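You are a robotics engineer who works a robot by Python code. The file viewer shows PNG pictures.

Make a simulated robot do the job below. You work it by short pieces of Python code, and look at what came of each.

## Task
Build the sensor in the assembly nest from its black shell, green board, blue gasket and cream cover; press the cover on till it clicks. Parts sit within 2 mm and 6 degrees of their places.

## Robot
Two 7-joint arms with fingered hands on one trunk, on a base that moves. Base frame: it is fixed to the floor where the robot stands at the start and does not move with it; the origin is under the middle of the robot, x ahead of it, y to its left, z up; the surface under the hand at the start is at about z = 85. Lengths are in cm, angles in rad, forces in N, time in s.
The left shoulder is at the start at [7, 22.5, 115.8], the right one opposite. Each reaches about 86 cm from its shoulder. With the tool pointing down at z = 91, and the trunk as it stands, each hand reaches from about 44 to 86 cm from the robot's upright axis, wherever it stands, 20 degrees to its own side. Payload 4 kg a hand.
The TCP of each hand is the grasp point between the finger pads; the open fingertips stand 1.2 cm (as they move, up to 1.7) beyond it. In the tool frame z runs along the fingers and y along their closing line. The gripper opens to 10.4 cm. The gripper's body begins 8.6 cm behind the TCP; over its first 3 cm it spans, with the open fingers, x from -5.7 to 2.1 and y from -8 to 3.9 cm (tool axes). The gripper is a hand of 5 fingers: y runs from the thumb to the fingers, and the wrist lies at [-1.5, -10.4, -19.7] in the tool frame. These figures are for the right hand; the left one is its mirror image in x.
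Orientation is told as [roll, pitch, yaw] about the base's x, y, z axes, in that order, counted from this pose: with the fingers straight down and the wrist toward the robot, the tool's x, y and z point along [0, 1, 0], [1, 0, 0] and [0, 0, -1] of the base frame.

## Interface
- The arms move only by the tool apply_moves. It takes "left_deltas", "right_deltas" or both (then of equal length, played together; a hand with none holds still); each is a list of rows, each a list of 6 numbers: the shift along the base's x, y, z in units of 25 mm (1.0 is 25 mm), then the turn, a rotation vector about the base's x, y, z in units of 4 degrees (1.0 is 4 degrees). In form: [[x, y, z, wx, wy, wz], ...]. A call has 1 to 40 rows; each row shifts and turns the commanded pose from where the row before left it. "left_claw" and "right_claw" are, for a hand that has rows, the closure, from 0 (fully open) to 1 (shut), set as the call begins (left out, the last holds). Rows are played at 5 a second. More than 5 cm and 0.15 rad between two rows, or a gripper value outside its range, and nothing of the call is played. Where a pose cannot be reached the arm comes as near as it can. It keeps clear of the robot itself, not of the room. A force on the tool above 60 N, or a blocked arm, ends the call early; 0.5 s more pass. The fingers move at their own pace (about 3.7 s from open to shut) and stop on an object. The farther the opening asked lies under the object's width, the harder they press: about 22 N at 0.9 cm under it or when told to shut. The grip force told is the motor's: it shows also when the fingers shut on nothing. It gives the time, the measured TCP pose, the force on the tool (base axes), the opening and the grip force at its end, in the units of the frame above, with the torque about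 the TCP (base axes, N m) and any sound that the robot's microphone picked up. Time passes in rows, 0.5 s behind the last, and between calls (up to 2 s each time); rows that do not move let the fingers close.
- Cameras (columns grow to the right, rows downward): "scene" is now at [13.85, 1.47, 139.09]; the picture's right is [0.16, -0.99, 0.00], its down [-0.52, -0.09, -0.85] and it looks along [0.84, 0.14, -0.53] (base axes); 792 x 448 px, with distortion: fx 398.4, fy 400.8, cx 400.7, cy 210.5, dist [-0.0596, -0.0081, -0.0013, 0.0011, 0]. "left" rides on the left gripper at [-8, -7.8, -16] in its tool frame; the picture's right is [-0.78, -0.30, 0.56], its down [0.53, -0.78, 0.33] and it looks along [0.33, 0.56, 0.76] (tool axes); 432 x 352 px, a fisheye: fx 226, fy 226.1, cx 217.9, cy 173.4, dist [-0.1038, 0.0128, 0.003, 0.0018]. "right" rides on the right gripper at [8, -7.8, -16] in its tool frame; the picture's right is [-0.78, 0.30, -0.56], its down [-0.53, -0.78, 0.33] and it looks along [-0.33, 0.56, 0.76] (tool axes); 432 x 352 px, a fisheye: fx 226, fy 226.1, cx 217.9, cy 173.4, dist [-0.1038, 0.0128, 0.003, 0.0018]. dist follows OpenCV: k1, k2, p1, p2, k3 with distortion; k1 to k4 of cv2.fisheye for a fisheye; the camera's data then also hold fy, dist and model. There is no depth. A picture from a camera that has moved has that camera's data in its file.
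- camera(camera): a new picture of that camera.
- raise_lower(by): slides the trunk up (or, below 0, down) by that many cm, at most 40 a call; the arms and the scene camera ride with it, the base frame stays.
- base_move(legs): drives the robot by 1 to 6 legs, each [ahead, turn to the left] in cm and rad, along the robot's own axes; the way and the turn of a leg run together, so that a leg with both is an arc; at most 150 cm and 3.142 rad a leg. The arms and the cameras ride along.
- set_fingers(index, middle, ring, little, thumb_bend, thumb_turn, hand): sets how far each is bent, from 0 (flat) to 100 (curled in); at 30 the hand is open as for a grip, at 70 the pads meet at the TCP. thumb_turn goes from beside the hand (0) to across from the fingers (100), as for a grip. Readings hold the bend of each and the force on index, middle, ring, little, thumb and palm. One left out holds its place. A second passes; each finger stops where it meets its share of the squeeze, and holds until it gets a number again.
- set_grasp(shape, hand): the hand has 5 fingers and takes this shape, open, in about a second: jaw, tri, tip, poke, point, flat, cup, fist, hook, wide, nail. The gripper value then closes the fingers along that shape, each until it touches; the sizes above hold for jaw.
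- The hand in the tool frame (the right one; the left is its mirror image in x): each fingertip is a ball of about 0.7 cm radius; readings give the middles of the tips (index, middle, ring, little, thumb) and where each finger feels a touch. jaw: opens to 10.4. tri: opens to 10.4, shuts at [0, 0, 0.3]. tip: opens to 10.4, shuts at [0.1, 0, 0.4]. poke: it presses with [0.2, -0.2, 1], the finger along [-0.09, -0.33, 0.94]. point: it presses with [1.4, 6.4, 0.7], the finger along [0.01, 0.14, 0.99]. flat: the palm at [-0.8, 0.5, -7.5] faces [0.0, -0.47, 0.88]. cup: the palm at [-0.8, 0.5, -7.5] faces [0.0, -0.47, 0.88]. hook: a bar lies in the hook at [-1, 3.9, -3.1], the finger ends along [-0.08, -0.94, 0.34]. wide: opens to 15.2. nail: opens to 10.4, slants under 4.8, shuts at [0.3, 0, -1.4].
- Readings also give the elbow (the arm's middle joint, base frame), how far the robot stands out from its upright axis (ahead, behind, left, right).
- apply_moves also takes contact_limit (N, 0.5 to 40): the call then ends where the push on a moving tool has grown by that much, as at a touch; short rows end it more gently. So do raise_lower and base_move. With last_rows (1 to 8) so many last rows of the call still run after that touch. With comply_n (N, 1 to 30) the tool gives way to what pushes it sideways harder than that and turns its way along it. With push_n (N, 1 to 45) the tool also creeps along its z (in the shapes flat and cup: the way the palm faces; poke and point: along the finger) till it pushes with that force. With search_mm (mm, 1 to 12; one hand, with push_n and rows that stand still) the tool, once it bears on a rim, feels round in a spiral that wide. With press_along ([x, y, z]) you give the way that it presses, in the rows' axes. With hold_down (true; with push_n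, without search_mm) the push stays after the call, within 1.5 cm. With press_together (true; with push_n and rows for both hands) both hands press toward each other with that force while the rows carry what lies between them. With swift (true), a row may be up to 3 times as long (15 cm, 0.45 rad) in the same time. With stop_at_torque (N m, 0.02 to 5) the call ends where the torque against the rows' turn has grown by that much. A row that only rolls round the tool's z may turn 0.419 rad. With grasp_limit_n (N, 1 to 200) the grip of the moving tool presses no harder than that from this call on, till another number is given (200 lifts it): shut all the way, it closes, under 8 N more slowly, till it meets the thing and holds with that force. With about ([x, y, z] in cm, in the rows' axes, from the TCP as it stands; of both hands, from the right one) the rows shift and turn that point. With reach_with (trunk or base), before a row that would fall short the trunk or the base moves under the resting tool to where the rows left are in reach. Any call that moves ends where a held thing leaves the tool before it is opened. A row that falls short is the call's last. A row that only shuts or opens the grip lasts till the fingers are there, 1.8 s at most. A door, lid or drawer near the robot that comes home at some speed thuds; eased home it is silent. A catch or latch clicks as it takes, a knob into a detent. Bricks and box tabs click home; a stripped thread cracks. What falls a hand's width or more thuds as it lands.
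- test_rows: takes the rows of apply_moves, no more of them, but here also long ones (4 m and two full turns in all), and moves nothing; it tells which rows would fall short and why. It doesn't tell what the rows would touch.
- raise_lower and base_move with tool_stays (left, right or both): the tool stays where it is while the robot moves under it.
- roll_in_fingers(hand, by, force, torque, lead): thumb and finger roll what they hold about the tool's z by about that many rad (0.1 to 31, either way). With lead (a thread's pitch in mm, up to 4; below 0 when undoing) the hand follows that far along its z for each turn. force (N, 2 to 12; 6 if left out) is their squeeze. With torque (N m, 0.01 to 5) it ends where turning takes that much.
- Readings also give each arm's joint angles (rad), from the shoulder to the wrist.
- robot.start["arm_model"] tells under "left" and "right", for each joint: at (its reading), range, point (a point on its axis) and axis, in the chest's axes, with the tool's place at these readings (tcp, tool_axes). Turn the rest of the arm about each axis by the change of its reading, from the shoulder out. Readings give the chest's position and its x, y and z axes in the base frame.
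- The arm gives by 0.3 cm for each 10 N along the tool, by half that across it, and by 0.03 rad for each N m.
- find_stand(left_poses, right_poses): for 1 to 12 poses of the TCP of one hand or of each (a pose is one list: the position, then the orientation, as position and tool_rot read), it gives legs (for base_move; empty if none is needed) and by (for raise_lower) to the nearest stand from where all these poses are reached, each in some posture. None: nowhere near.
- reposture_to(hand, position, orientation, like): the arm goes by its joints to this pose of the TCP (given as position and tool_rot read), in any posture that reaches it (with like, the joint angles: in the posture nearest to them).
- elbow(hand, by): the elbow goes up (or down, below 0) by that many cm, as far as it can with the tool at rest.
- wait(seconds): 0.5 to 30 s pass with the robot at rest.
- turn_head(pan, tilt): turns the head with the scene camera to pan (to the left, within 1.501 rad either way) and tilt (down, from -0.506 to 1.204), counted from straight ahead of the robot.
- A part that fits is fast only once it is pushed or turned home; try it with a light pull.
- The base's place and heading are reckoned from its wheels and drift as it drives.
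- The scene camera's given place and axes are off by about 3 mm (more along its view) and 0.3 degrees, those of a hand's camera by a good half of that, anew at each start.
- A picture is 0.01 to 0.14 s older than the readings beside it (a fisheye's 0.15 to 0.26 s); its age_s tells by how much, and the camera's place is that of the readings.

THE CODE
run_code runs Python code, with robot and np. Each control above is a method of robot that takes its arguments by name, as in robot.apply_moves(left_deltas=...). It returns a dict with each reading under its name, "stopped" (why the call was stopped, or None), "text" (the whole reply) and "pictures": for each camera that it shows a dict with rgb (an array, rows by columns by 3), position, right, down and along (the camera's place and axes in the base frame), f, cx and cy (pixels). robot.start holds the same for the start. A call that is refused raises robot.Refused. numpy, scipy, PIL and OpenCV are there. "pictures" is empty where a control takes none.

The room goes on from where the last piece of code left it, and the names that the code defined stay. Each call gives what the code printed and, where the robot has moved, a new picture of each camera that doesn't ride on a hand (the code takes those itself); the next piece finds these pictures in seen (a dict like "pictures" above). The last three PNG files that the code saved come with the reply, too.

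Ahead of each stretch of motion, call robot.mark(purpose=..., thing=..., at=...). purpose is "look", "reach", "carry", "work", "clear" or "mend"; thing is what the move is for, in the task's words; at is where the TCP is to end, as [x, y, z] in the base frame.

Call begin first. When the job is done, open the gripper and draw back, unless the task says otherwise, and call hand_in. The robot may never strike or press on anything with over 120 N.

Request:
begin()

```text
The code runs in /workdir/runs/start0.
time: 0.0
left_position: [56.39, 23.85, 117.82]
left_tool_rot: [0.0, 0.0, -0.001]
left_ft_force: [-0.8, -0.2, 0.7]
left_torque: [-0.01, -0.03, -0.01]
left_gripper_width: 10.36
left_gripper_force: 0.1
left_shape: jaw
left_bend: [30.0, 30.0, 30.0, 30.0, 30.0, 97.0]
left_finger forces: [0.0, 0.0, 0.0, 0.0, 0.0, 0.0]
left_fingertips: [[-0.52, 5.8, 0.29], [1.14, 5.86, 0.41], [2.85, 6.04, 0.03], [4.37, 5.78, -1.84], [-0.02, -5.82, 0.24]]
left_joint angles: [1.429, 0.635, -0.607, 1.73, 0.974, -2.011, 0.651]
left_elbow: [34.42, 41.0, 113.39]
right_position: [47.58, -18.08, 117.98]
right_tool_rot: [0.0, 0.001, 0.001]
right_ft_force: [-0.1, -0.2, -0.2]
right_torque: [0.0, 0.02, 0.0]
right_gripper_width: 10.39
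right_gripper_force: 0.1
right_shape: jaw
right_bend: [30.0, 30.0, 30.0, 30.0, 30.0, 97.0]
right_finger forces: [0.1, 0.0, 0.0, 0.0, 0.1, 0.0]
right_fingertips: [[0.63, 5.78, 0.35], [-1.11, 5.86, 0.33], [-2.85, 5.88, 0.05], [-4.33, 5.65, -1.91], [-0.02, -5.9, 0.15]]
right_joint angles: [1.653, 0.749, -0.887, 2.023, -1.838, 1.979, -2.065]
right_elbow: [31.61, -43.85, 119.3]
trunk travel left (down, up): [-65.3, 28.7]
robot x, y, heading: [-0.1, 0.03, -0.004]
stands out: [63.9, 27.0, 49.2, 51.6]
chest position: [0.04, 0.01, 115.76]
chest axes: [[1.0, 0.0, -0.0002], [0.0, 1.0, 0.0], [0.0002, 0.0, 1.0]]
head pan, tilt: [0.166, 0.56]
at 0 s; pictures: scene
```

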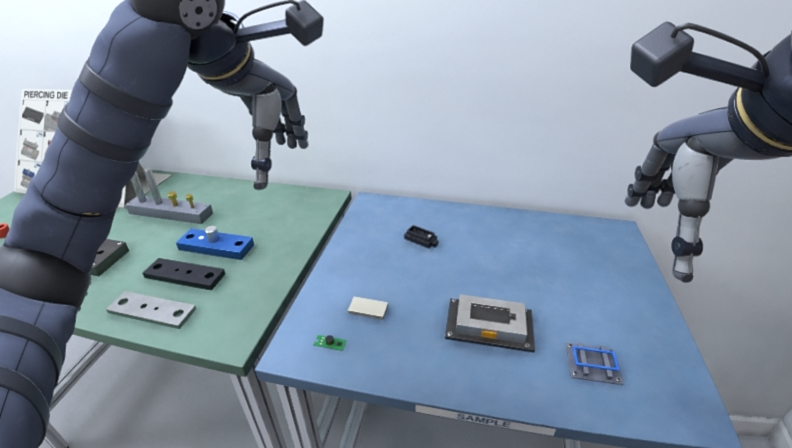

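```python
from PIL import Image
import cv2
print(robot.start.keys())
print(robot.start['arm_model'])
p=robot.camera(camera='scene')
print(p.keys())
s=p['pictures']['scene']
print({k:v for k,v in s.items() if k!='rgb'})
Image.fromarray(s['rgb']).crop((290,200,650,420)).resize((1440,880),Image.BICUBIC).save('a.png')
for c in ('left','right'):
    q=robot.camera(camera=c)['pictures'][c]
    print({k:v for k,v in q.items() if k!='rgb'})
    Image.fromarray(q['rgb']).resize((1296,1056),Image.BICUBIC).save(c+'.png')
```

```text
dict_keys(['stopped', 'text', 'time', 'left_position', 'left_tool_rot', 'left_ft_force', 'left_torque', 'left_gripper_width', 'left_gripper_force', 'left_shape', 'left_bend', 'left_finger forces', 'left_fingertips', 'left_joint angles', 'left_elbow', 'right_position', 'right_tool_rot', 'right_ft_force', 'right_torque', 'right_gripper_width', 'right_gripper_force', 'right_shape', 'right_bend', 'right_finger forces', 'right_fingertips', 'right_joint angles', 'right_elbow', 'trunk travel left (down, up)', 'robot x, y, heading', 'stands out', 'chest position', 'chest axes', 'head pan, tilt', 'pictures', 'arm_model'])
{'left': {'at': [1.42942, 0.6353, -0.6079, 1.72962, 0.97302, -2.0101, 0.65031], 'range': [[-1.15192, 2.96706], [-0.40143, 2.56563], [-2.56563, 2.56563], [0.03491, 2.51327], [-2.86234, 2.86234], [-2.00713, 2.00713], [-3.00197, 3.00197]], 'point': [[6.98, 15.5, 0.01], [6.98, 22.5, 0.01], [14.87, 28.37, -1.11], [34.18, 41.16, -2.2], [39.06, 36.75, 5.49], [45.8, 25.21, 21.79], [49.11, 25.21, 17.39]], 'axis': [[0.0, -1.0, 0.0], [0.1408, 0.0, 0.99], [-0.7969, -0.5934, 0.1133], [0.4018, -0.6607, -0.6341], [-0.3195, 0.5478, -0.7732], [-0.4833, -0.7961, -0.3643], [-0.6018, -0.0001, 0.7986]], 'slides': [False, False, False, False, False, False, False],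 'tcp': [56.24, 23.71, 2.06], 'tool_axes': [[-0.0002, 1.0, 0.0], [1.0, 0.0002, 0.0], [0.0, 0.0, -1.0]]}, 'right': {'at': [1.6523, 0.74875, -0.88715, 2.02196, -1.83853, 1.9792, -2.06507], 'range': [[-1.15192, 2.96706], [-0.40143, 2.56563], [-2.56563, 2.56563], [0.03491, 2.51327], [-2.86234, 2.86234], [-2.00713, 2.00713], [-3.00197, 3.00197]], 'point': [[6.98, -15.5, 0.01], [6.98, -22.5, 0.01], [14.2, -29.24, 0.6], [32.02, -43.83, 3.33], [34.82, -36.55, 9.77], [37.11, -19.52, 21.98], [40.42, -19.52, 17.58]], 'axis': [[0.0, -1.0, 0.0], [0.0816, 0.0, -0.9967], [0.73, -0.6808, 0.0598], [-0.4918, -0.4627, 0.7376], [0.1086, 0.8079, 0.5793], [-0.7029, 0.4745, -0.5299], [0.6019, 0.0, -0.7985]], 'slides': [False, False, False, False, False, False, False], 'tcp': [47.56, -18.02, 2.25], 'tool_axes': [[0.0, 1.0, 0.0], [1.0, 0.0, 0.0001], [0.0001, 0.0, -1.0]]}}
dict_keys(['stopped', 'text', 'taken', 'pictures'])
{'position': array([ 13.85,   1.47, 139.09]), 'right': array([ 0.1647, -0.9863,  0.    ]), 'down': array([-0.5247, -0.0876, -0.8467]), 'along': array([ 0.8352,  0.1395, -0.532 ]), 'f': 398.4, 'cx': 400.7, 'cy': 210.5, 'fy': 400.8, 'dist': array([-0.0596, -0.0081, -0.0013,  0.0011,  0.    ]), 'model': 'radial', 'age_s': 0.049}
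{'position': array([ 48.62,  15.67, 133.77]), 'right': array([-0.2962, -0.7765, -0.5561]), 'down': array([-0.7774,  0.5342, -0.332 ]), 'along': array([ 0.5549,  0.334 , -0.7619]), 'f': 226.0, 'cx': 217.9, 'cy': 173.4, 'fy': 226.1, 'dist': array([-0.1038,  0.0128,  0.003 ,  0.0018]), 'model': 'fisheye', 'age_s': 0.228}
{'position': array([ 39.92,  -9.89, 134.01]), 'right': array([ 0.2963, -0.7758,  0.557 ]), 'down': array([-0.7773, -0.5347, -0.3313]), 'along': array([ 0.5549, -0.3348, -0.7616]), 'f': 226.0, 'cx': 217.9, 'cy': 173.4, 'fy': 226.1, 'dist': array([-0.1038,  0.0128,  0.003 ,  0.0018]), 'model': 'fisheye', 'age_s': 0.217}
at 0 s; pictures: a.png, left.png, right.png
```

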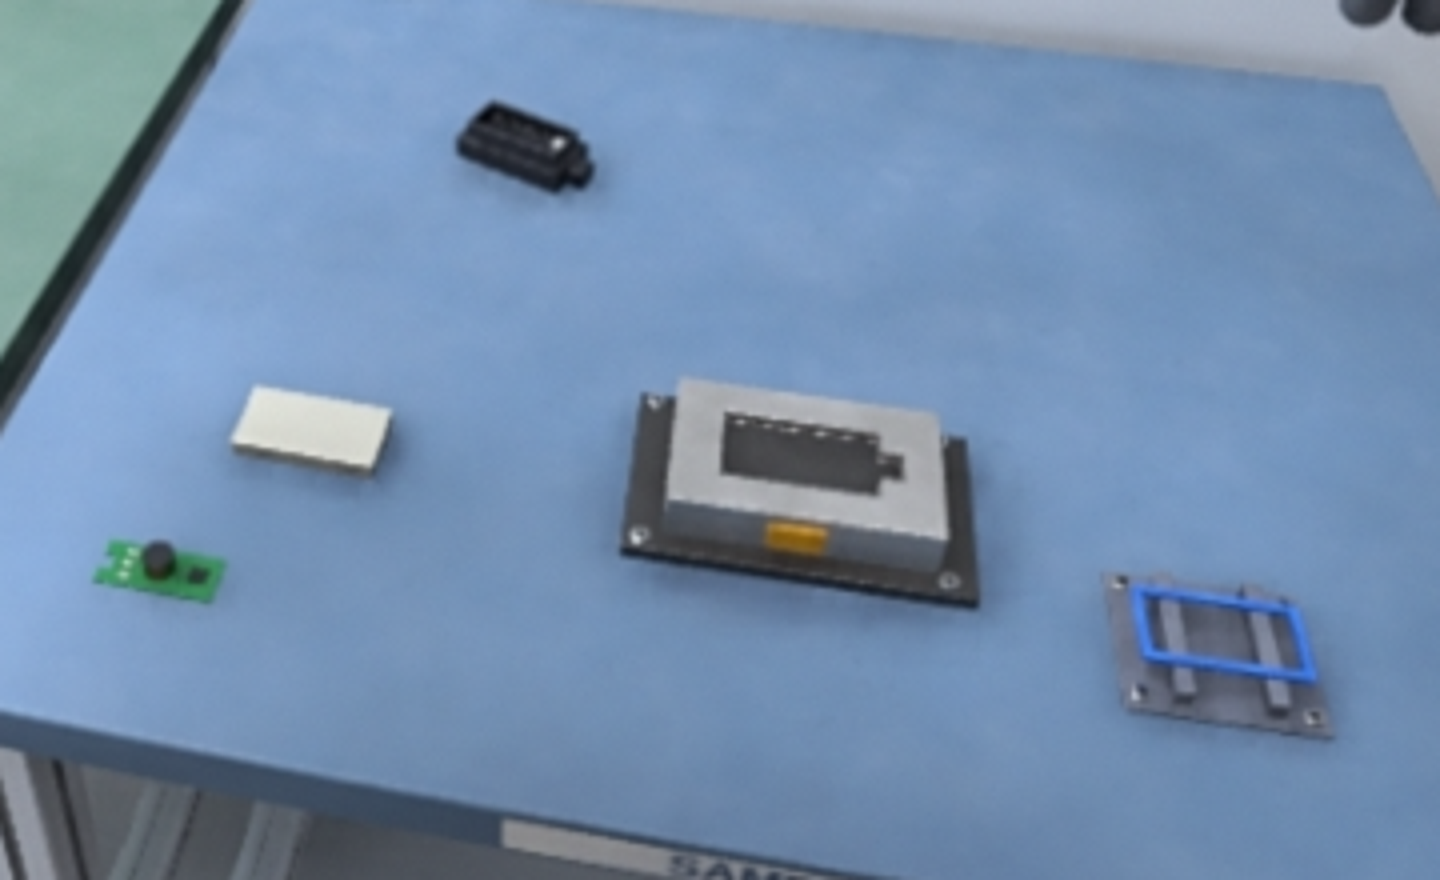

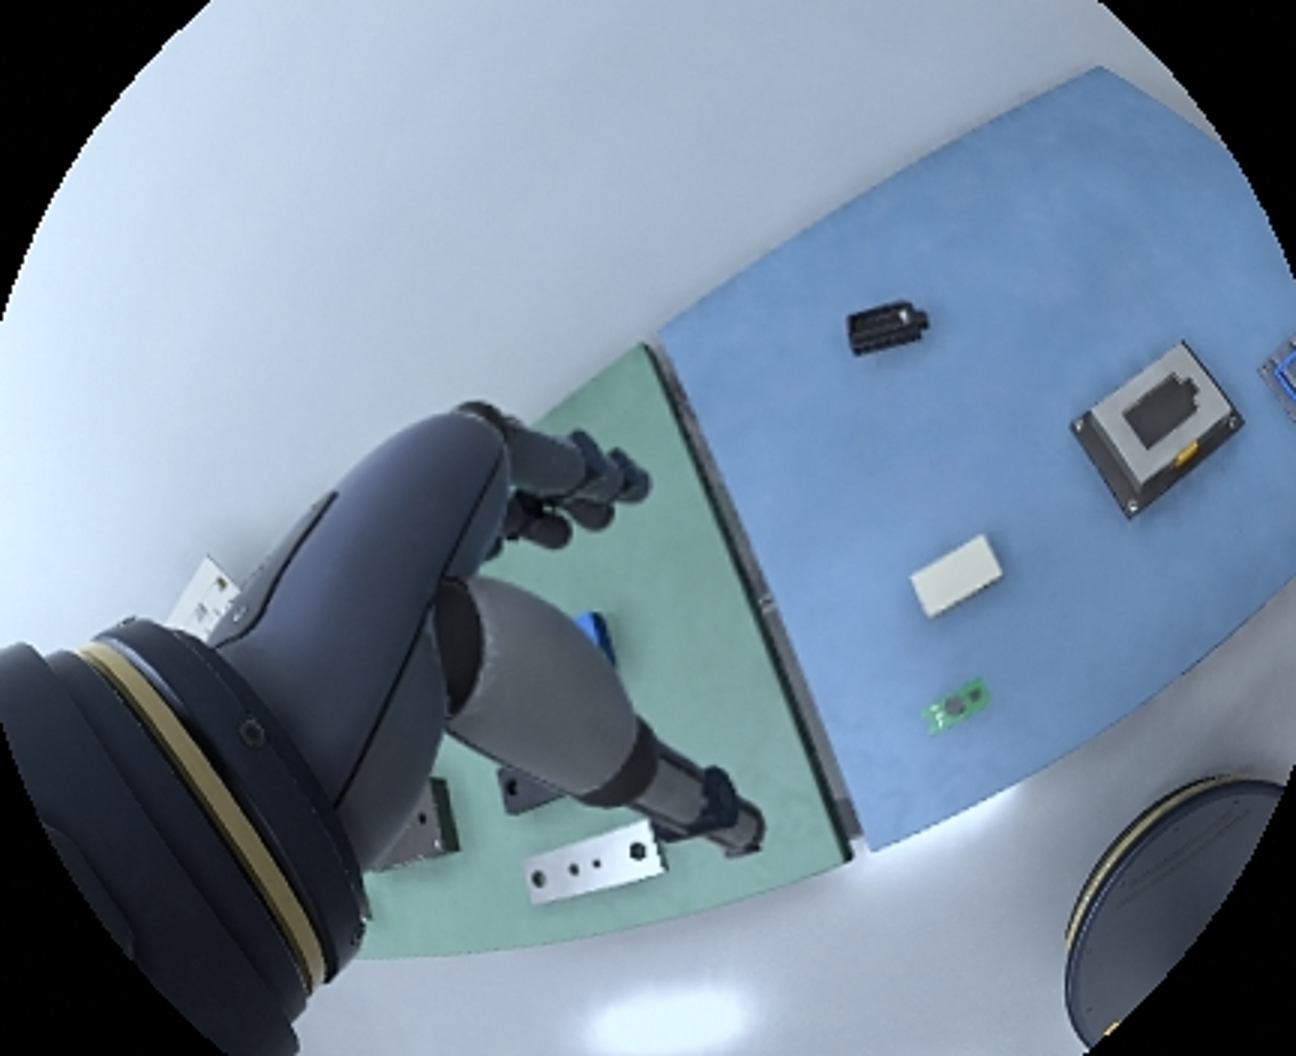

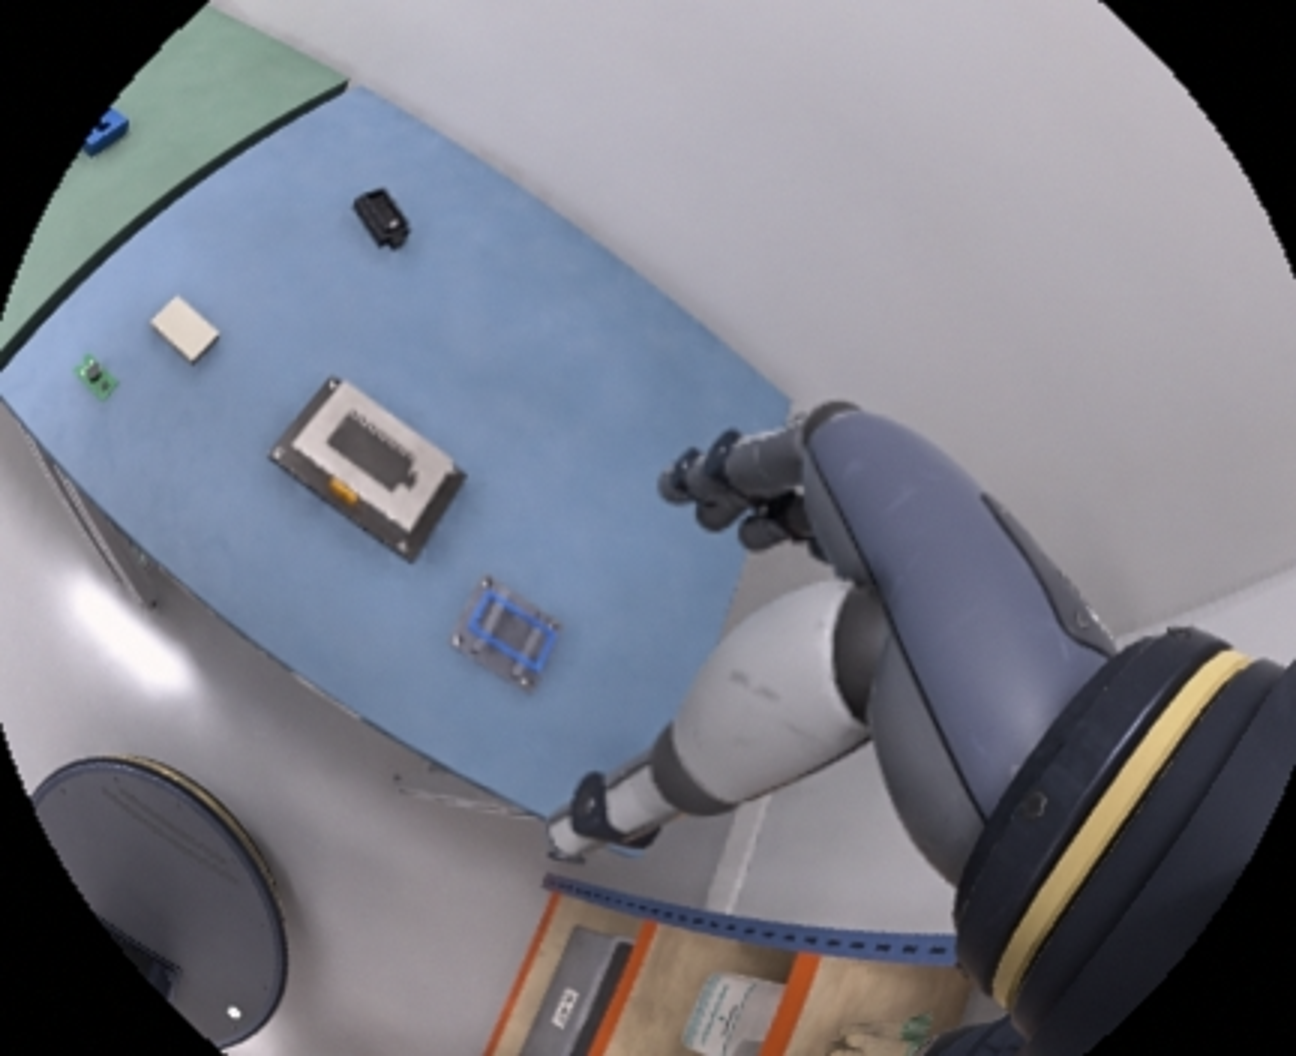

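```python
from scipy.spatial.transform import Rotation as Rot
from scipy.optimize import least_squares
from PIL import ImageDraw
def cam(c):
    return robot.camera(camera=c)['pictures'][c]
def Rm(p):
    R=np.array([p['right'],p['down'],p['along']],float)
    u,_,vt=np.linalg.svd(R); return u@vt
def proj(p,X):
    X=np.asarray(X,float); sh=X.shape[:-1]
    Y=(X.reshape(-1,3)-p['position'])@Rm(p).T
    d=p['dist']
    if p['model']=='fisheye':
        r=np.hypot(Y[:,0],Y[:,1]); th=np.arctan2(r,Y[:,2])
        td=th*(1+d[0]*th**2+d[1]*th**4+d[2]*th**6+d[3]*th**8)
        x=Y[:,0]/np.maximum(r,1e-9)*td; y=Y[:,1]/np.maximum(r,1e-9)*td
    else:
        a=Y[:,0]/Y[:,2]; b=Y[:,1]/Y[:,2]; r2=a*a+b*b
        k=1+d[0]*r2+d[1]*r2**2+d[4]*r2**3
        x=a*k+2*d[2]*a*b+d[3]*(r2+2*a*a); y=b*k+d[2]*(r2+2*b*b)+2*d[3]*a*b
    return np.stack([p['f']*x+p['cx'],p['fy']*y+p['cy']],-1).reshape(sh+(2,))
def ray(p,uv):
    uv=np.asarray(uv,float).reshape(-1,1,2)
    K=np.array([[p['f'],0,p['cx']],[0,p['fy'],p['cy']],[0,0,1]])
    if p['model']=='fisheye':
        n=cv2.fisheye.undistortPoints(uv,K,np.array(p['dist'],float))
    else:
        n=cv2.undistortPoints(uv,K,np.array(p['dist'],float))
    n=n.reshape(-1,2); v=np.c_[n,np.ones(len(n))]@Rm(p)
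    return v/np.linalg.norm(v,axis=1)[:,None]
def onz(p,uv,z):
    v=ray(p,uv); t=(z-p['position'][2])/v[:,2]
    return p['position']+v*t[:,None]
def tri(obs):
    A=np.zeros((3,3)); b=np.zeros(3); L=[]
    for p,uv in obs:
        v=ray(p,uv)[0]; M=np.eye(3)-np.outer(v,v); A+=M; b+=M@p['position']; L.append((M,p['position']))
    X=np.linalg.solve(A,b)
    return X,[round(float(np.linalg.norm(M@(X-o))),2) for M,o in L]
def ortho(p,cx,cy,z,half=6,n=600,grid=True,gain=1.0,gam=1.0):
    # top view: up=+x, left=+y
    t=(np.arange(n)+.5)/n*2*half-half
    X=np.stack([cx-t[:,None]+0*t[None,:],cy-t[None,:]+0*t[:,None],np.full((n,n),z)],-1)
    uv=proj(p,X).astype(np.float32)
    im=cv2.remap(p['rgb'],uv[...,0],uv[...,1],cv2.INTER_CUBIC)
    im=np.clip(255*((im/255.)**gam)*gain,0,255).astype(np.uint8)
    im=Image.fromarray(im)
    if grid:
        d=ImageDraw.Draw(im)
        for k in range(int(np.ceil(cx-half)),int(cx+half)+1):
            r=(cx-k+half)/(2*half)*n; d.line([(0,r),(10,r)],fill=(255,0,0)); d.text((12,r-5),str(k),fill=(255,0,0))
            for j in range(int(np.ceil(cy-half)),int(cy+half)+1):
                c=(cy-j+half)/(2*half)*n; d.point([(c,r),(c+1,r),(c-1,r),(c,r+1),(c,r-1)],fill=(255,0,0))
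        for j in range(int(np.ceil(cy-half)),int(cy+half)+1):
            c=(cy-j+half)/(2*half)*n; d.line([(c,0),(c,10)],fill=(255,0,0)); d.text((c-5,12),str(j),fill=(255,0,0))
    return im
def tile(ims,cols,name):
    w=max(i.width for i in ims); h=max(i.height for i in ims); rows=(len(ims)+cols-1)//cols
    T=Image.new('RGB',(w*cols,h*rows))
    for k,i in enumerate(ims): T.paste(i,((k%cols)*w,(k//cols)*h))
    T.save(name)
def crop(p,u,v,h=30,s=10,gam=1.0,gain=1.0,ticks=True):
    u=int(round(u)); v=int(round(v))
    im=Image.fromarray(p['rgb']).crop((u-h,v-h,u+h,v+h)).resize((2*h*s,2*h*s),Image.BICUBIC)
    im=Image.fromarray(np.clip(255*(np.array(im)/255.)**gam*gain,0,255).astype(np.uint8))
    if ticks:
        d=ImageDraw.Draw(im); st=5 if s>=8 else 10
        for k in range(u-h,u+h):
            if k%st==0:
                c=(k-(u-h)+.5)*s; d.line([(c,0),(c,8)],fill=(255,0,0)); d.text((c-8,9),str(k),fill=(255,0,0))
        for k in range(v-h,v+h):
            if k%st==0:
                c=(k-(v-h)+.5)*s; d.line([(0,c),(8,c)],fill=(255,0,0)); d.text((9,c-5),str(k),fill=(255,0,0))
    return im
def avg(c,n=6):
    ps=[cam(c) for _ in range(n)]
    p=dict(ps[-1]); a=np.mean([q['rgb'].astype(float) for q in ps],0); p['rgb']=np.round(a).astype(np.uint8); p['sd']=np.std([q['rgb'].astype(float) for q in ps],0).mean()
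    return p
S0=avg('scene'); L0=avg('left'); R0=avg('right')
print(S0['sd'],L0['sd'],R0['sd'])
tile([crop(S0,421,236,24,10,gam=.55),crop(S0,368,307,24,10),crop(S0,330,342,24,10),crop(L0,296,109,20,12,gam=.55),crop(L0,318,192,20,12),crop(L0,318,235,20,12)],3,'a.png')
tile([crop(S0,490,322,50,7),crop(S0,594,363,35,10),crop(R0,122,155,35,10),crop(R0,169,210,25,14)],2,'b.png')
```

```text
0.6755501251606689 3.1025586389253075 5.1779033197282445
at 0 s; pictures: a.png, b.png
```

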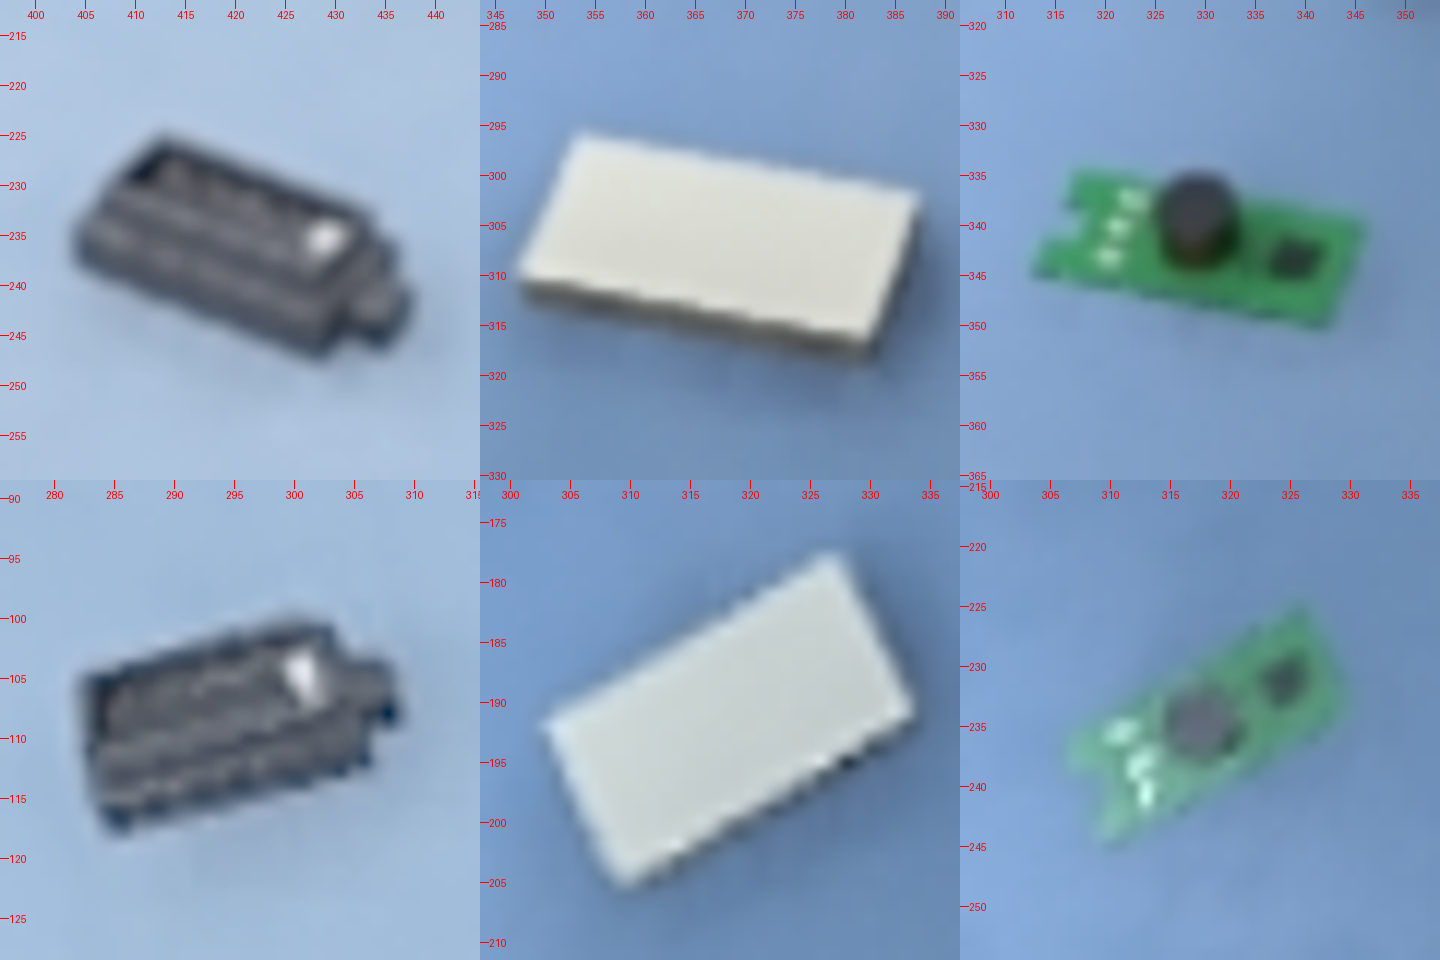

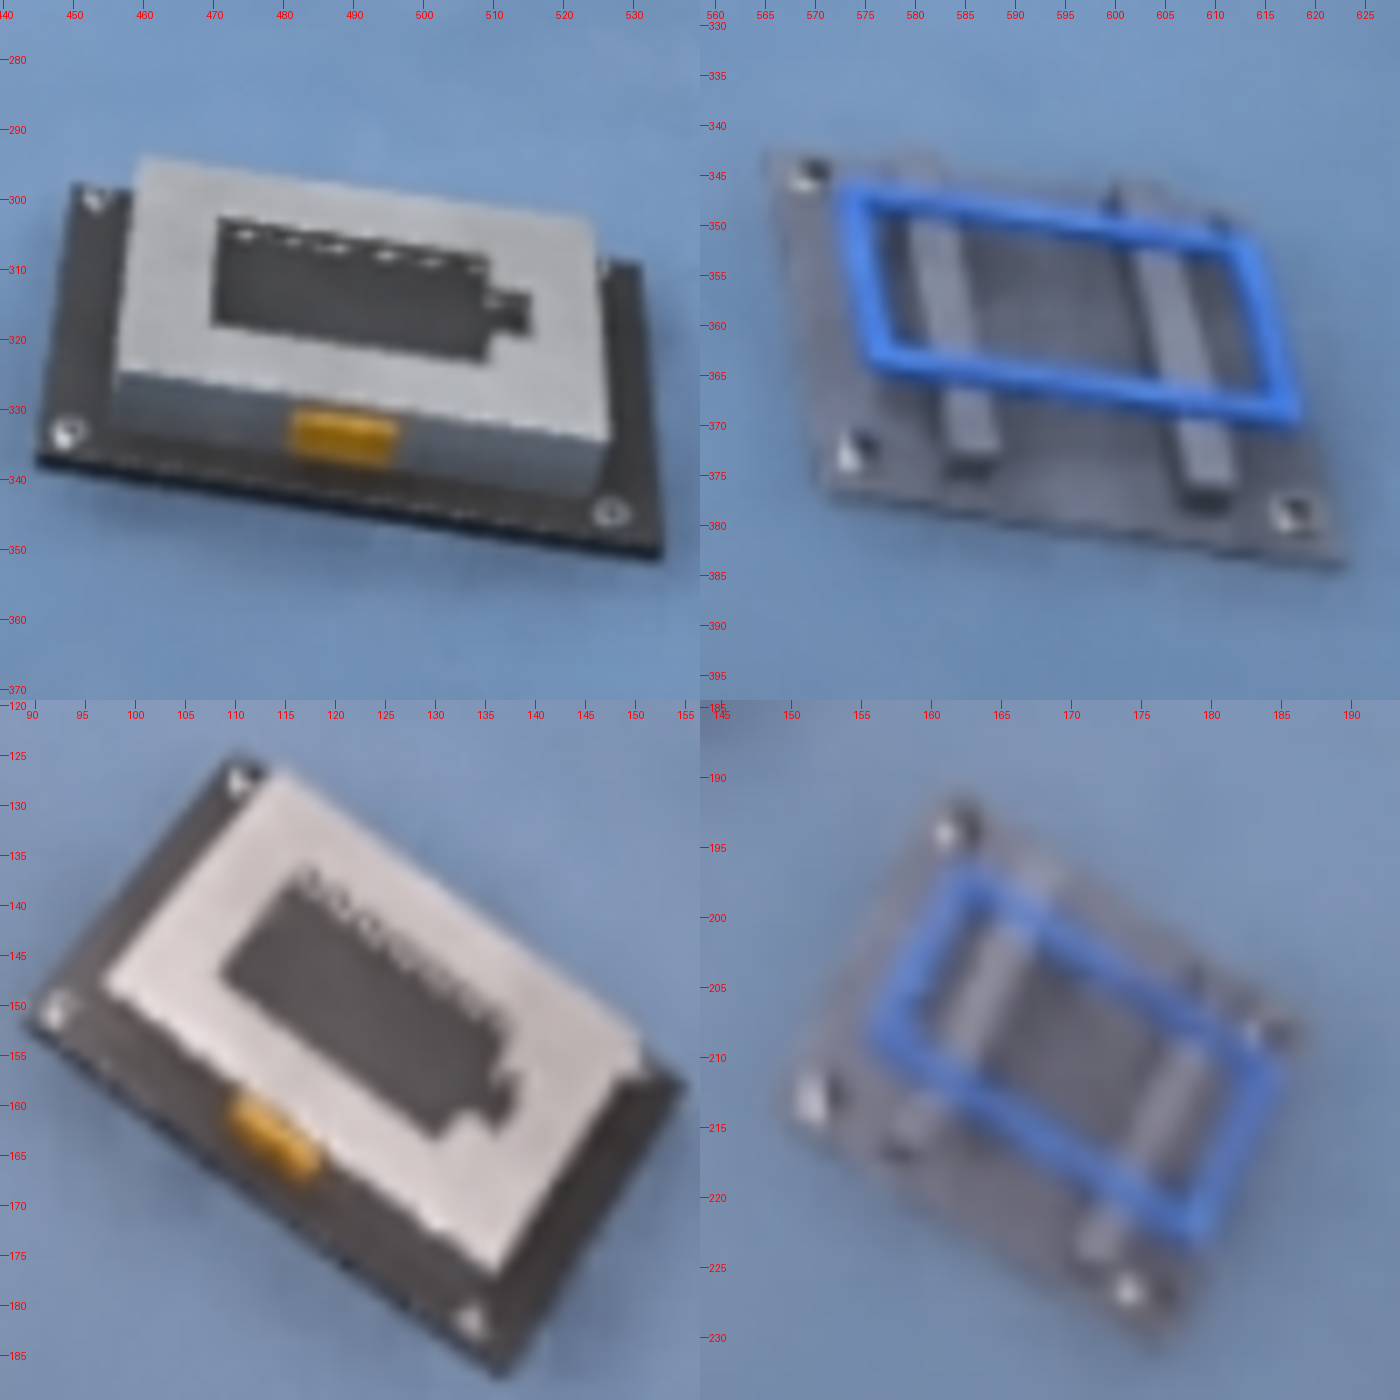

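```python
S0=avg('scene',8); L0=avg('left',16); R0=avg('right',20)
for nm,o in dict(cov1=[(S0,(353,295.5)),(L0,(302.5,191.5))],cov2=[(S0,(387.5,301.8)),(L0,(327.3,177))],cov3=[(S0,(382,316.5)),(L0,(334,190.7))],cov4=[(S0,(347,310)),(L0,(309.3,205.7))],
  can=[(S0,(329,338)),(L0,(317.5,234.6))],chip=[(S0,(338.8,343.3)),(L0,(324.5,231))],
  n1=[(S0,(459.3,293.7)),(R0,(114.3,125.7))],n2=[(S0,(523.8,302.8)),(R0,(150.8,153))],n3=[(S0,(526.5,334.3)),(R0,(136,177.3))],n4=[(S0,(456,324.3)),(R0,(96.5,148))],
  g1=[(S0,(572,345.5)),(R0,(162,195.8))],g2=[(S0,(613.8,351.5)),(R0,(185.5,210.3))],g3=[(S0,(619,370.2)),(R0,(179.5,223.8))],g4=[(S0,(575.3,364.3)),(R0,(155.2,209))]).items():
    X,e=tri(o); print(nm,X.round(2),e)
print(onz(S0,[(421,238),(330,342)],85.5))
tile([ortho(p,83,8.5,85.8,5,460,gam=.55) for p in (S0,L0,R0)]+[ortho(p,55,21,85.2,5,460) for p in (S0,L0,R0)],3,'a.png')
```

```text
cov1 [65.78 19.   86.57] [0.14, 0.14]
cov2 [65.39 12.39 86.48] [0.14, 0.14]
cov3 [61.87 12.67 86.34] [0.17, 0.17]
cov4 [62.1  19.13 86.53] [0.13, 0.13]
can [55.44 20.3  86.63] [0.15, 0.15]
chip [55.44 18.68 85.66] [0.17, 0.17]
n1 [67.94 -0.45 87.83] [0.19, 0.19]
n2 [ 67.43 -11.94  87.87] [0.21, 0.21]
n3 [ 60.   -11.78  88.09] [0.29, 0.29]
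n4 [60.41 -0.26 88.  ] [0.23, 0.23]
g1 [ 60.3 -19.4  86.4] [0.23, 0.23]
g2 [ 60.42 -26.27  85.94] [0.23, 0.23]
g3 [ 56.46 -26.    86.33] [0.28, 0.28]
g4 [ 56.59 -19.27  86.41] [0.25, 0.25]
[[87.18469334  9.02464162 85.5       ]
 [55.50017994 20.41873078 85.5       ]]
at 0 s; pictures: a.png
```

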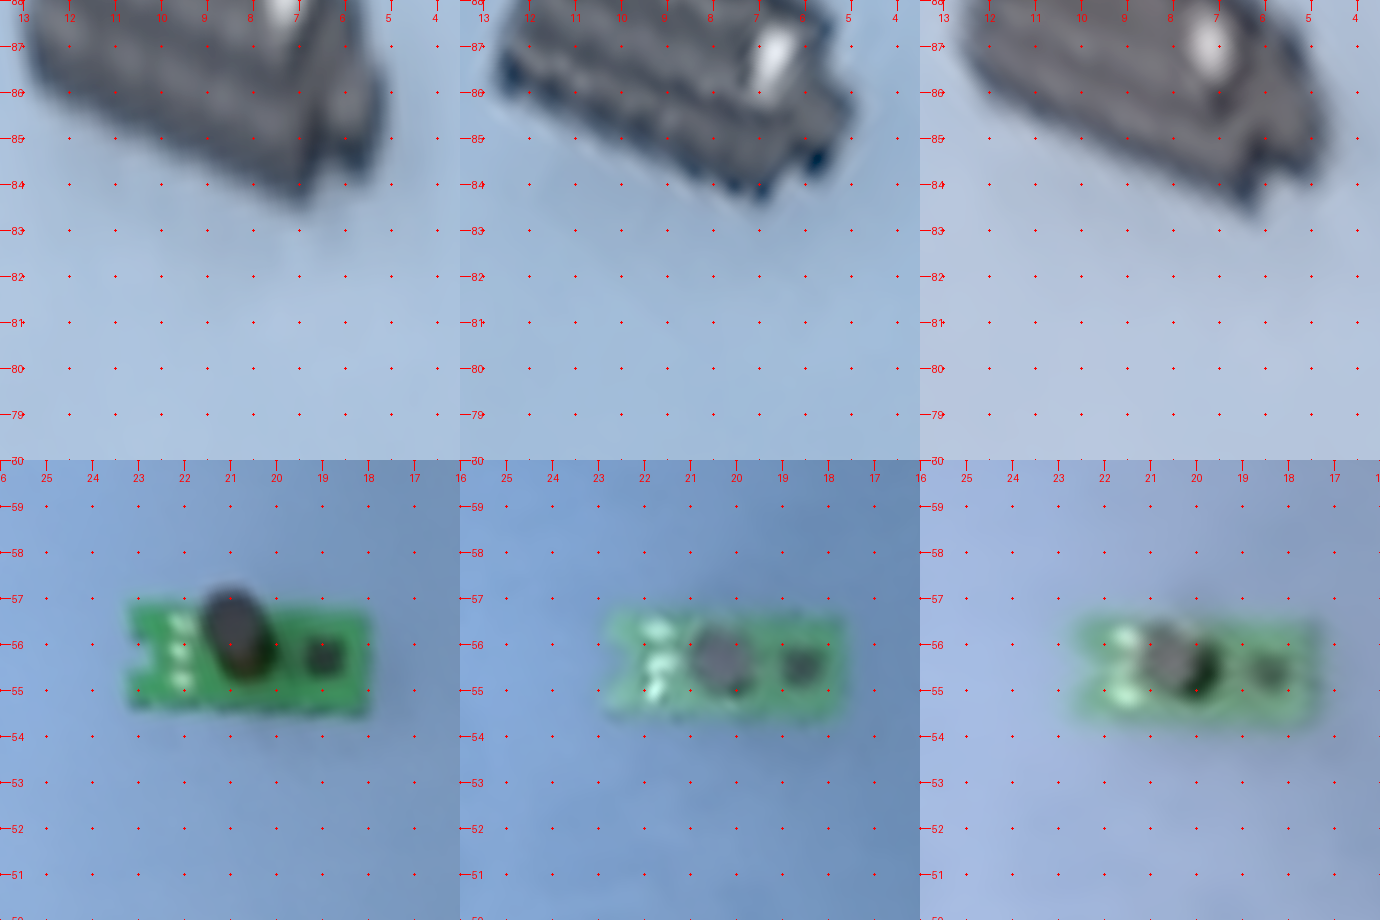

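```python
tile([ortho(p,86.5,9,86.3,5.5,460,gam=.55) for p in (S0,L0,R0)]+[ortho(p,64,-6,87.9,8,460) for p in (S0,L0,R0)]+[ortho(p,64,15.8,86.3,5,460) for p in (S0,L0)]+[ortho(S0,58.4,-22.7,86.3,5,460)],3,'a.png')
import inspect
print([m for m in dir(robot) if not m.startswith('_')])
R0t=np.array([[0,1,0],[1,0,0],[0,0,-1]],float).T
def Rt(rot): return Rot.from_euler('xyz',rot).as_matrix()@R0t
for poses in ([[86,9,87,0,0,-.37],[64,-6,89,0,0,-.04]],[[55.5,20.3,87,0,0,1.57],[64,-6,89,0,0,-1.6]],[[55.5,20.3,87,0,0,1.0],[64,-6,89,0,0,-2.17]],[[55.5,20.3,87,0,0,.7],[64,-6,89,0,0,-2.47]]):
    print(robot.find_stand(left_poses=poses)['text'])
print(robot.find_stand(right_poses=[[86,9,87,0,0,-.37],[64,-6,89,0,0,-.04]])['text'])
print(robot.find_stand(right_poses=[[58.4,-22.7,87,0,0,0],[64,-6,89,0,0,-.04]])['text'])
```

```text
['Refused', 'start']
legs: [[22.5, 0.0]]
by: 0.0
legs: [[15.0, 0.0]]
by: 0.0
legs: [[0.0, -0.464], [16.77, 0.0], [0.0, 0.464]]
by: 0.0
legs: [[0.0, -0.785], [21.21, 0.0], [0.0, 0.785]]
by: 0.0
legs: [[0.0, 0.588], [27.04, 0.0], [0.0, -0.588]]
by: 0.0
legs: []
by: 0.0
at 0 s; pictures: scene, a.png
```

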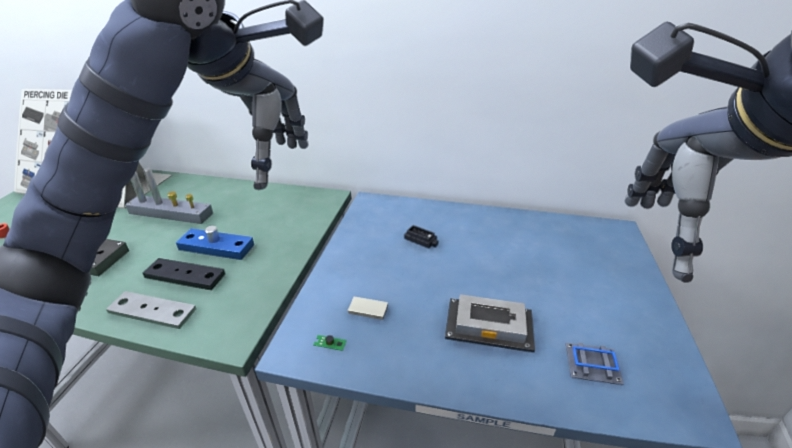

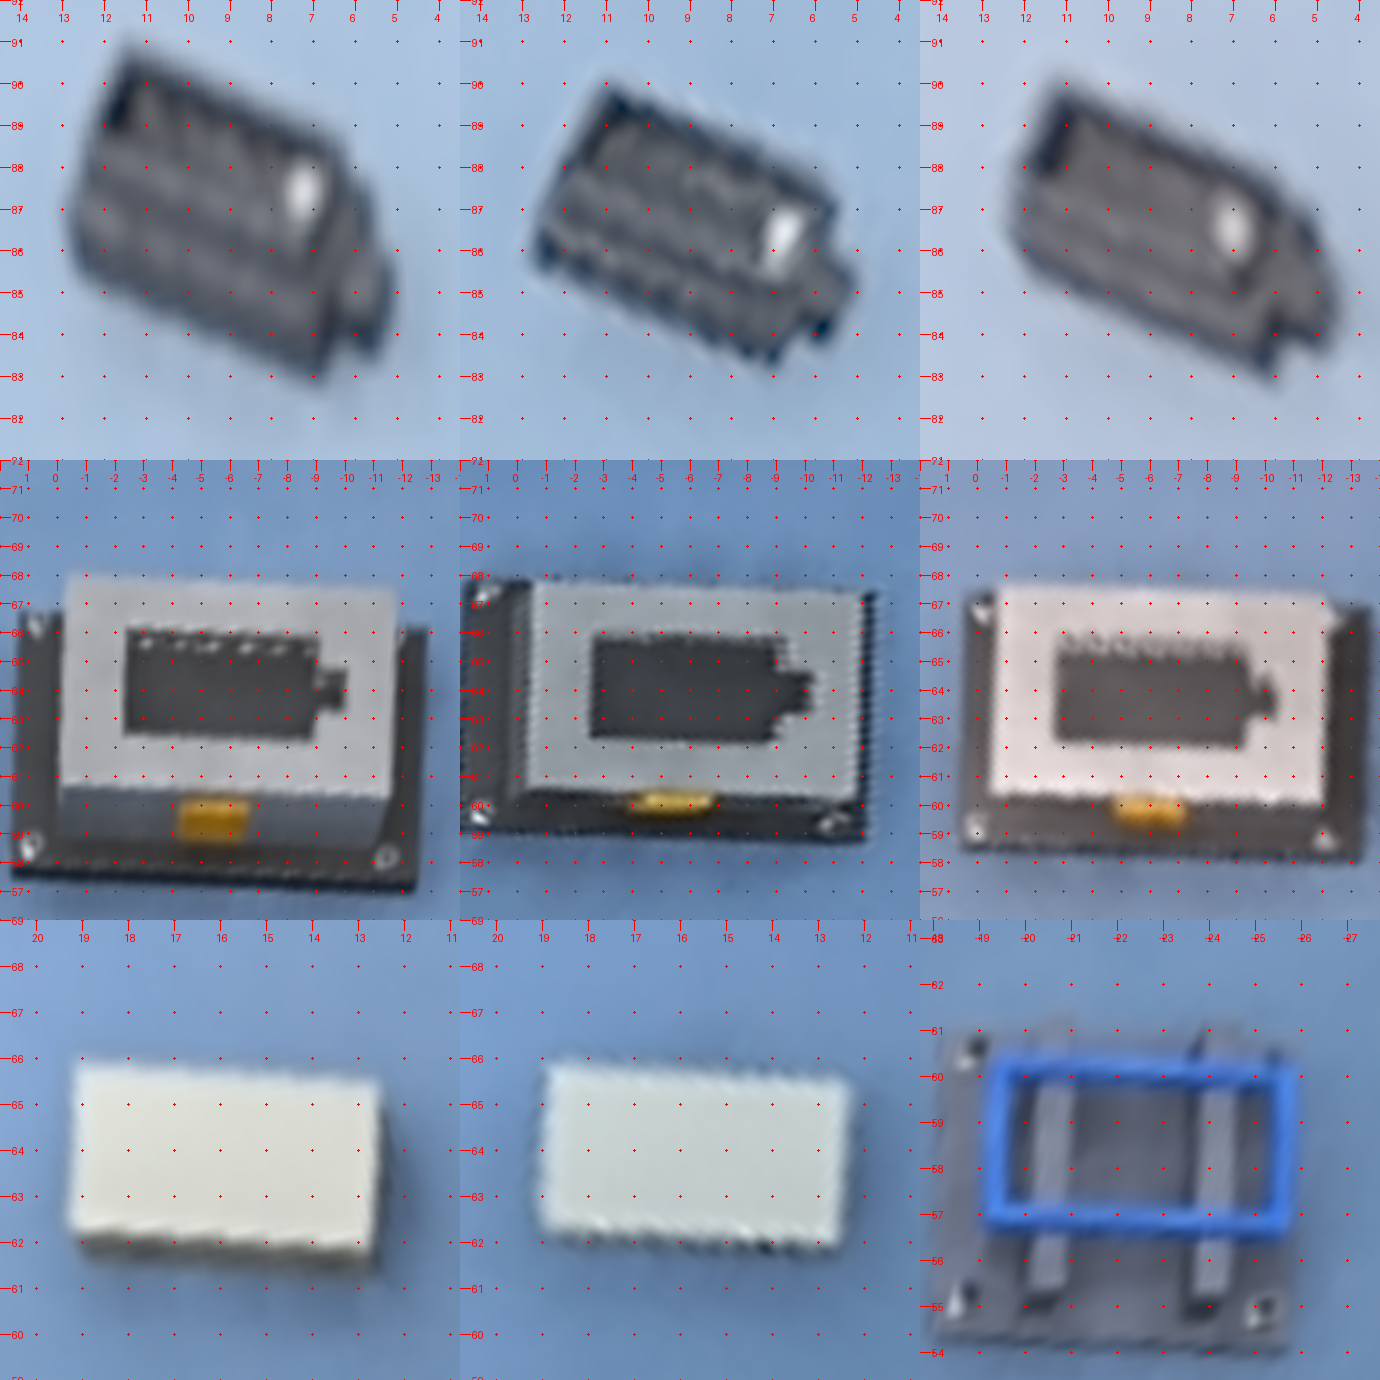

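```python
def rows_to(p0,r0,p1,r1,step=2.5,astep=0.12,n=None):
    p0=np.array(p0,float);p1=np.array(p1,float)
    w=(Rot.from_euler('xyz',r1)*Rot.from_euler('xyz',r0).inv()).as_rotvec()
    if abs(r1[2]-r0[2])>2.5 and max(abs(r0[0]),abs(r0[1]),abs(r1[0]),abs(r1[1]))<1e-6: w=np.array([0,0,r1[2]-r0[2]])
    if n is None: n=max(1,int(np.ceil(max(np.linalg.norm(p1-p0)/step,np.linalg.norm(w)/astep))))
    return [list((p1-p0)/n/2.5)+list(w/n/np.radians(4))]*n
def chain(P,step=15,astep=.5):
    r=[]
    for a,b in zip(P[:-1],P[1:]): r+=rows_to(a[:3],[0,0,a[3]],b[:3],[0,0,b[3]],step,astep)
    return r
for dx in (10,13,16):
    print('---',dx)
    P=[[56.39,23.85,117.82,0],[86.7-dx,9,95,-.42],[86.7-dx,9,87,-.42],[86.7-dx,9,93,-.42],[64-dx,-6,93,-.04],[64-dx,-6,89,-.04],[64-dx,-6,96,-.04]]
    print(robot.test_rows(left_deltas=chain(P))['text'])
    for y0 in (1.9,1.57,1.2):
        Q=P+[[55.5-dx,20.3,94,y0],[55.5-dx,20.3,86.5,y0],[55.5-dx,20.3,94,y0],[64-dx,-6,94,y0-3.16],[64-dx,-6,89,y0-3.16]]
        r=chain(Q); print(y0,len(r),robot.test_rows(left_deltas=r)['text'])
    P=[[47.58,-18.08,117.98,0],[58.4-dx,-22.7,95,0],[58.4-dx,-22.7,86.5,0],[58.4-dx,-22.7,94,0],[64-dx,-6,94,-.04],[64-dx,-6,89,-.04]]
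    print('R',robot.test_rows(right_deltas=chain(P))['text'])
print(onz(S0,[(256,370),(560,428),(356,193),(636,221)],85.2))
```

```text
--- 10
every row is in reach
left fingertips at the last pose, as now bent (base frame): [[59.6, -7.0, 95.7], [59.8, -5.3, 95.6], [60.0, -3.6, 96.0], [59.7, -2.1, 97.9], [48.0, -5.9, 95.8]]
1.9 23 left hand would fall short: row 14 (row 14: joint 3, 7 at its end (1 is at the shoulder); short by 1.4 cm and 0.017 rad; another posture of the arm reaches the last pose; with reach_with the robot looks for a place from which the rows are in reach)
left fingertips at the last pose, as now bent (base frame): [[55.1, -11.8, 88.7], [56.7, -11.4, 88.6], [58.4, -11.0, 89.0], [59.7, -10.2, 90.9], [52.1, -0.5, 88.8]]
1.57 23 every row is in reach
left fingertips at the last pose, as now bent (base frame): [[53.2, -11.9, 88.7], [54.9, -12.1, 88.6], [56.6, -12.2, 89.0], [58.1, -11.9, 90.9], [54.0, -0.2, 88.8]]
1.2 22 every row is in reach
left fingertips at the last pose, as now bent (base frame): [[51.1, -11.3, 88.7], [52.6, -12.0, 88.6], [54.2, -12.8, 89.0], [55.7, -13.1, 90.9], [56.1, -0.7, 88.8]]
R every row is in reach
right fingertips at the last pose, as now bent (base frame): [[59.8, -5.6, 88.7], [59.9, -7.3, 88.6], [59.8, -9.0, 89.0], [59.5, -10.5, 90.9], [48.1, -5.7, 88.8]]
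--- 13
every row is in reach
left fingertips at the last pose, as now bent (base frame): [[56.6, -7.0, 95.7], [56.8, -5.3, 95.6], [57.0, -3.6, 96.0], [56.7, -2.1, 97.9], [45.0, -5.9, 95.8]]
1.9 23 left hand would fall short: row 14, 15 (row 14: joint 3, 7 at its end (1 is at the shoulder); short by 7.0 cm and 0.0 rad; another posture of the arm reaches the last pose; with reach_with the robot looks for a place from which the rows are in reach)
left fingertips at the last pose, as now bent (base frame): [[52.1, -11.8, 88.7], [53.7, -11.4, 88.6], [55.4, -11.0, 89.0], [56.7, -10.2, 90.9], [49.1, -0.5, 88.8]]
1.57 23 every row is in reach
left fingertips at the last pose, as now bent (base frame): [[50.2, -11.9, 88.7], [51.9, -12.1, 88.6], [53.6, -12.2, 89.0], [55.1, -11.9, 90.9], [51.0, -0.2, 88.8]]
1.2 22 every row is in reach
left fingertips at the last pose, as now bent (base frame): [[48.1, -11.3, 88.7], [49.6, -12.0, 88.6], [51.2, -12.8, 89.0], [52.7, -13.1, 90.9], [53.1, -0.7, 88.8]]
R every row is in reach
right fingertips at the last pose, as now bent (base frame): [[56.8, -5.6, 88.7], [56.9, -7.3, 88.6], [56.8, -9.0, 89.0], [56.5, -10.5, 90.9], [45.1, -5.7, 88.8]]
--- 16
every row is in reach
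left fingertips at the last pose, as now bent (base frame): [[53.6, -7.0, 95.7], [53.8, -5.3, 95.6], [54.0, -3.6, 96.0], [53.7, -2.1, 97.9], [42.0, -5.9, 95.8]]
1.9 23 left hand would fall short: row 13, 14, 15 (row 13: joint 3, 7 at its end (1 is at the shoulder); short by 1.4 cm and 0.087 rad; another posture of the arm reaches the last pose; with reach_with the robot looks for a place from which the rows are in reach)
left fingertips at the last pose, as now bent (base frame): [[49.1, -11.8, 88.7], [50.7, -11.4, 88.6], [52.4, -11.0, 89.0], [53.7, -10.2, 90.9], [46.1, -0.5, 88.8]]
1.57 23 left hand would fall short: row 14, 15 (row 14: joint 3, 7 at its end (1 is at the shoulder); short by 4.8 cm and 0.0 rad; another posture of the arm reaches the last pose; with reach_with the robot looks for a place from which the rows are in reach)
left fingertips at the last pose, as now bent (base frame): [[47.2, -11.9, 88.7], [48.9, -12.1, 88.6], [50.6, -12.2, 89.0], [52.1, -11.9, 90.9], [48.0, -0.2, 88.8]]
1.2 22 every row is in reach
left fingertips at the last pose, as now bent (base frame): [[45.1, -11.3, 88.7], [46.6, -12.0, 88.6], [48.2, -12.8, 89.0], [49.7, -13.1, 90.9], [50.1, -0.7, 88.8]]
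R every row is in reach
right fingertips at the last pose, as now bent (base frame): [[53.8, -5.6, 88.7], [53.9, -7.3, 88.6], [53.8, -9.0, 89.0], [53.5, -10.5, 90.9], [42.1, -5.7, 88.8]]
[[ 48.32067161  30.36937126  85.2       ]
 [ 46.43213223 -15.45622442  85.2       ]
 [105.25735558  29.13392962  85.2       ]
 [103.19105977 -42.98308116  85.2       ]]
at 0 s; pictures: scene
```

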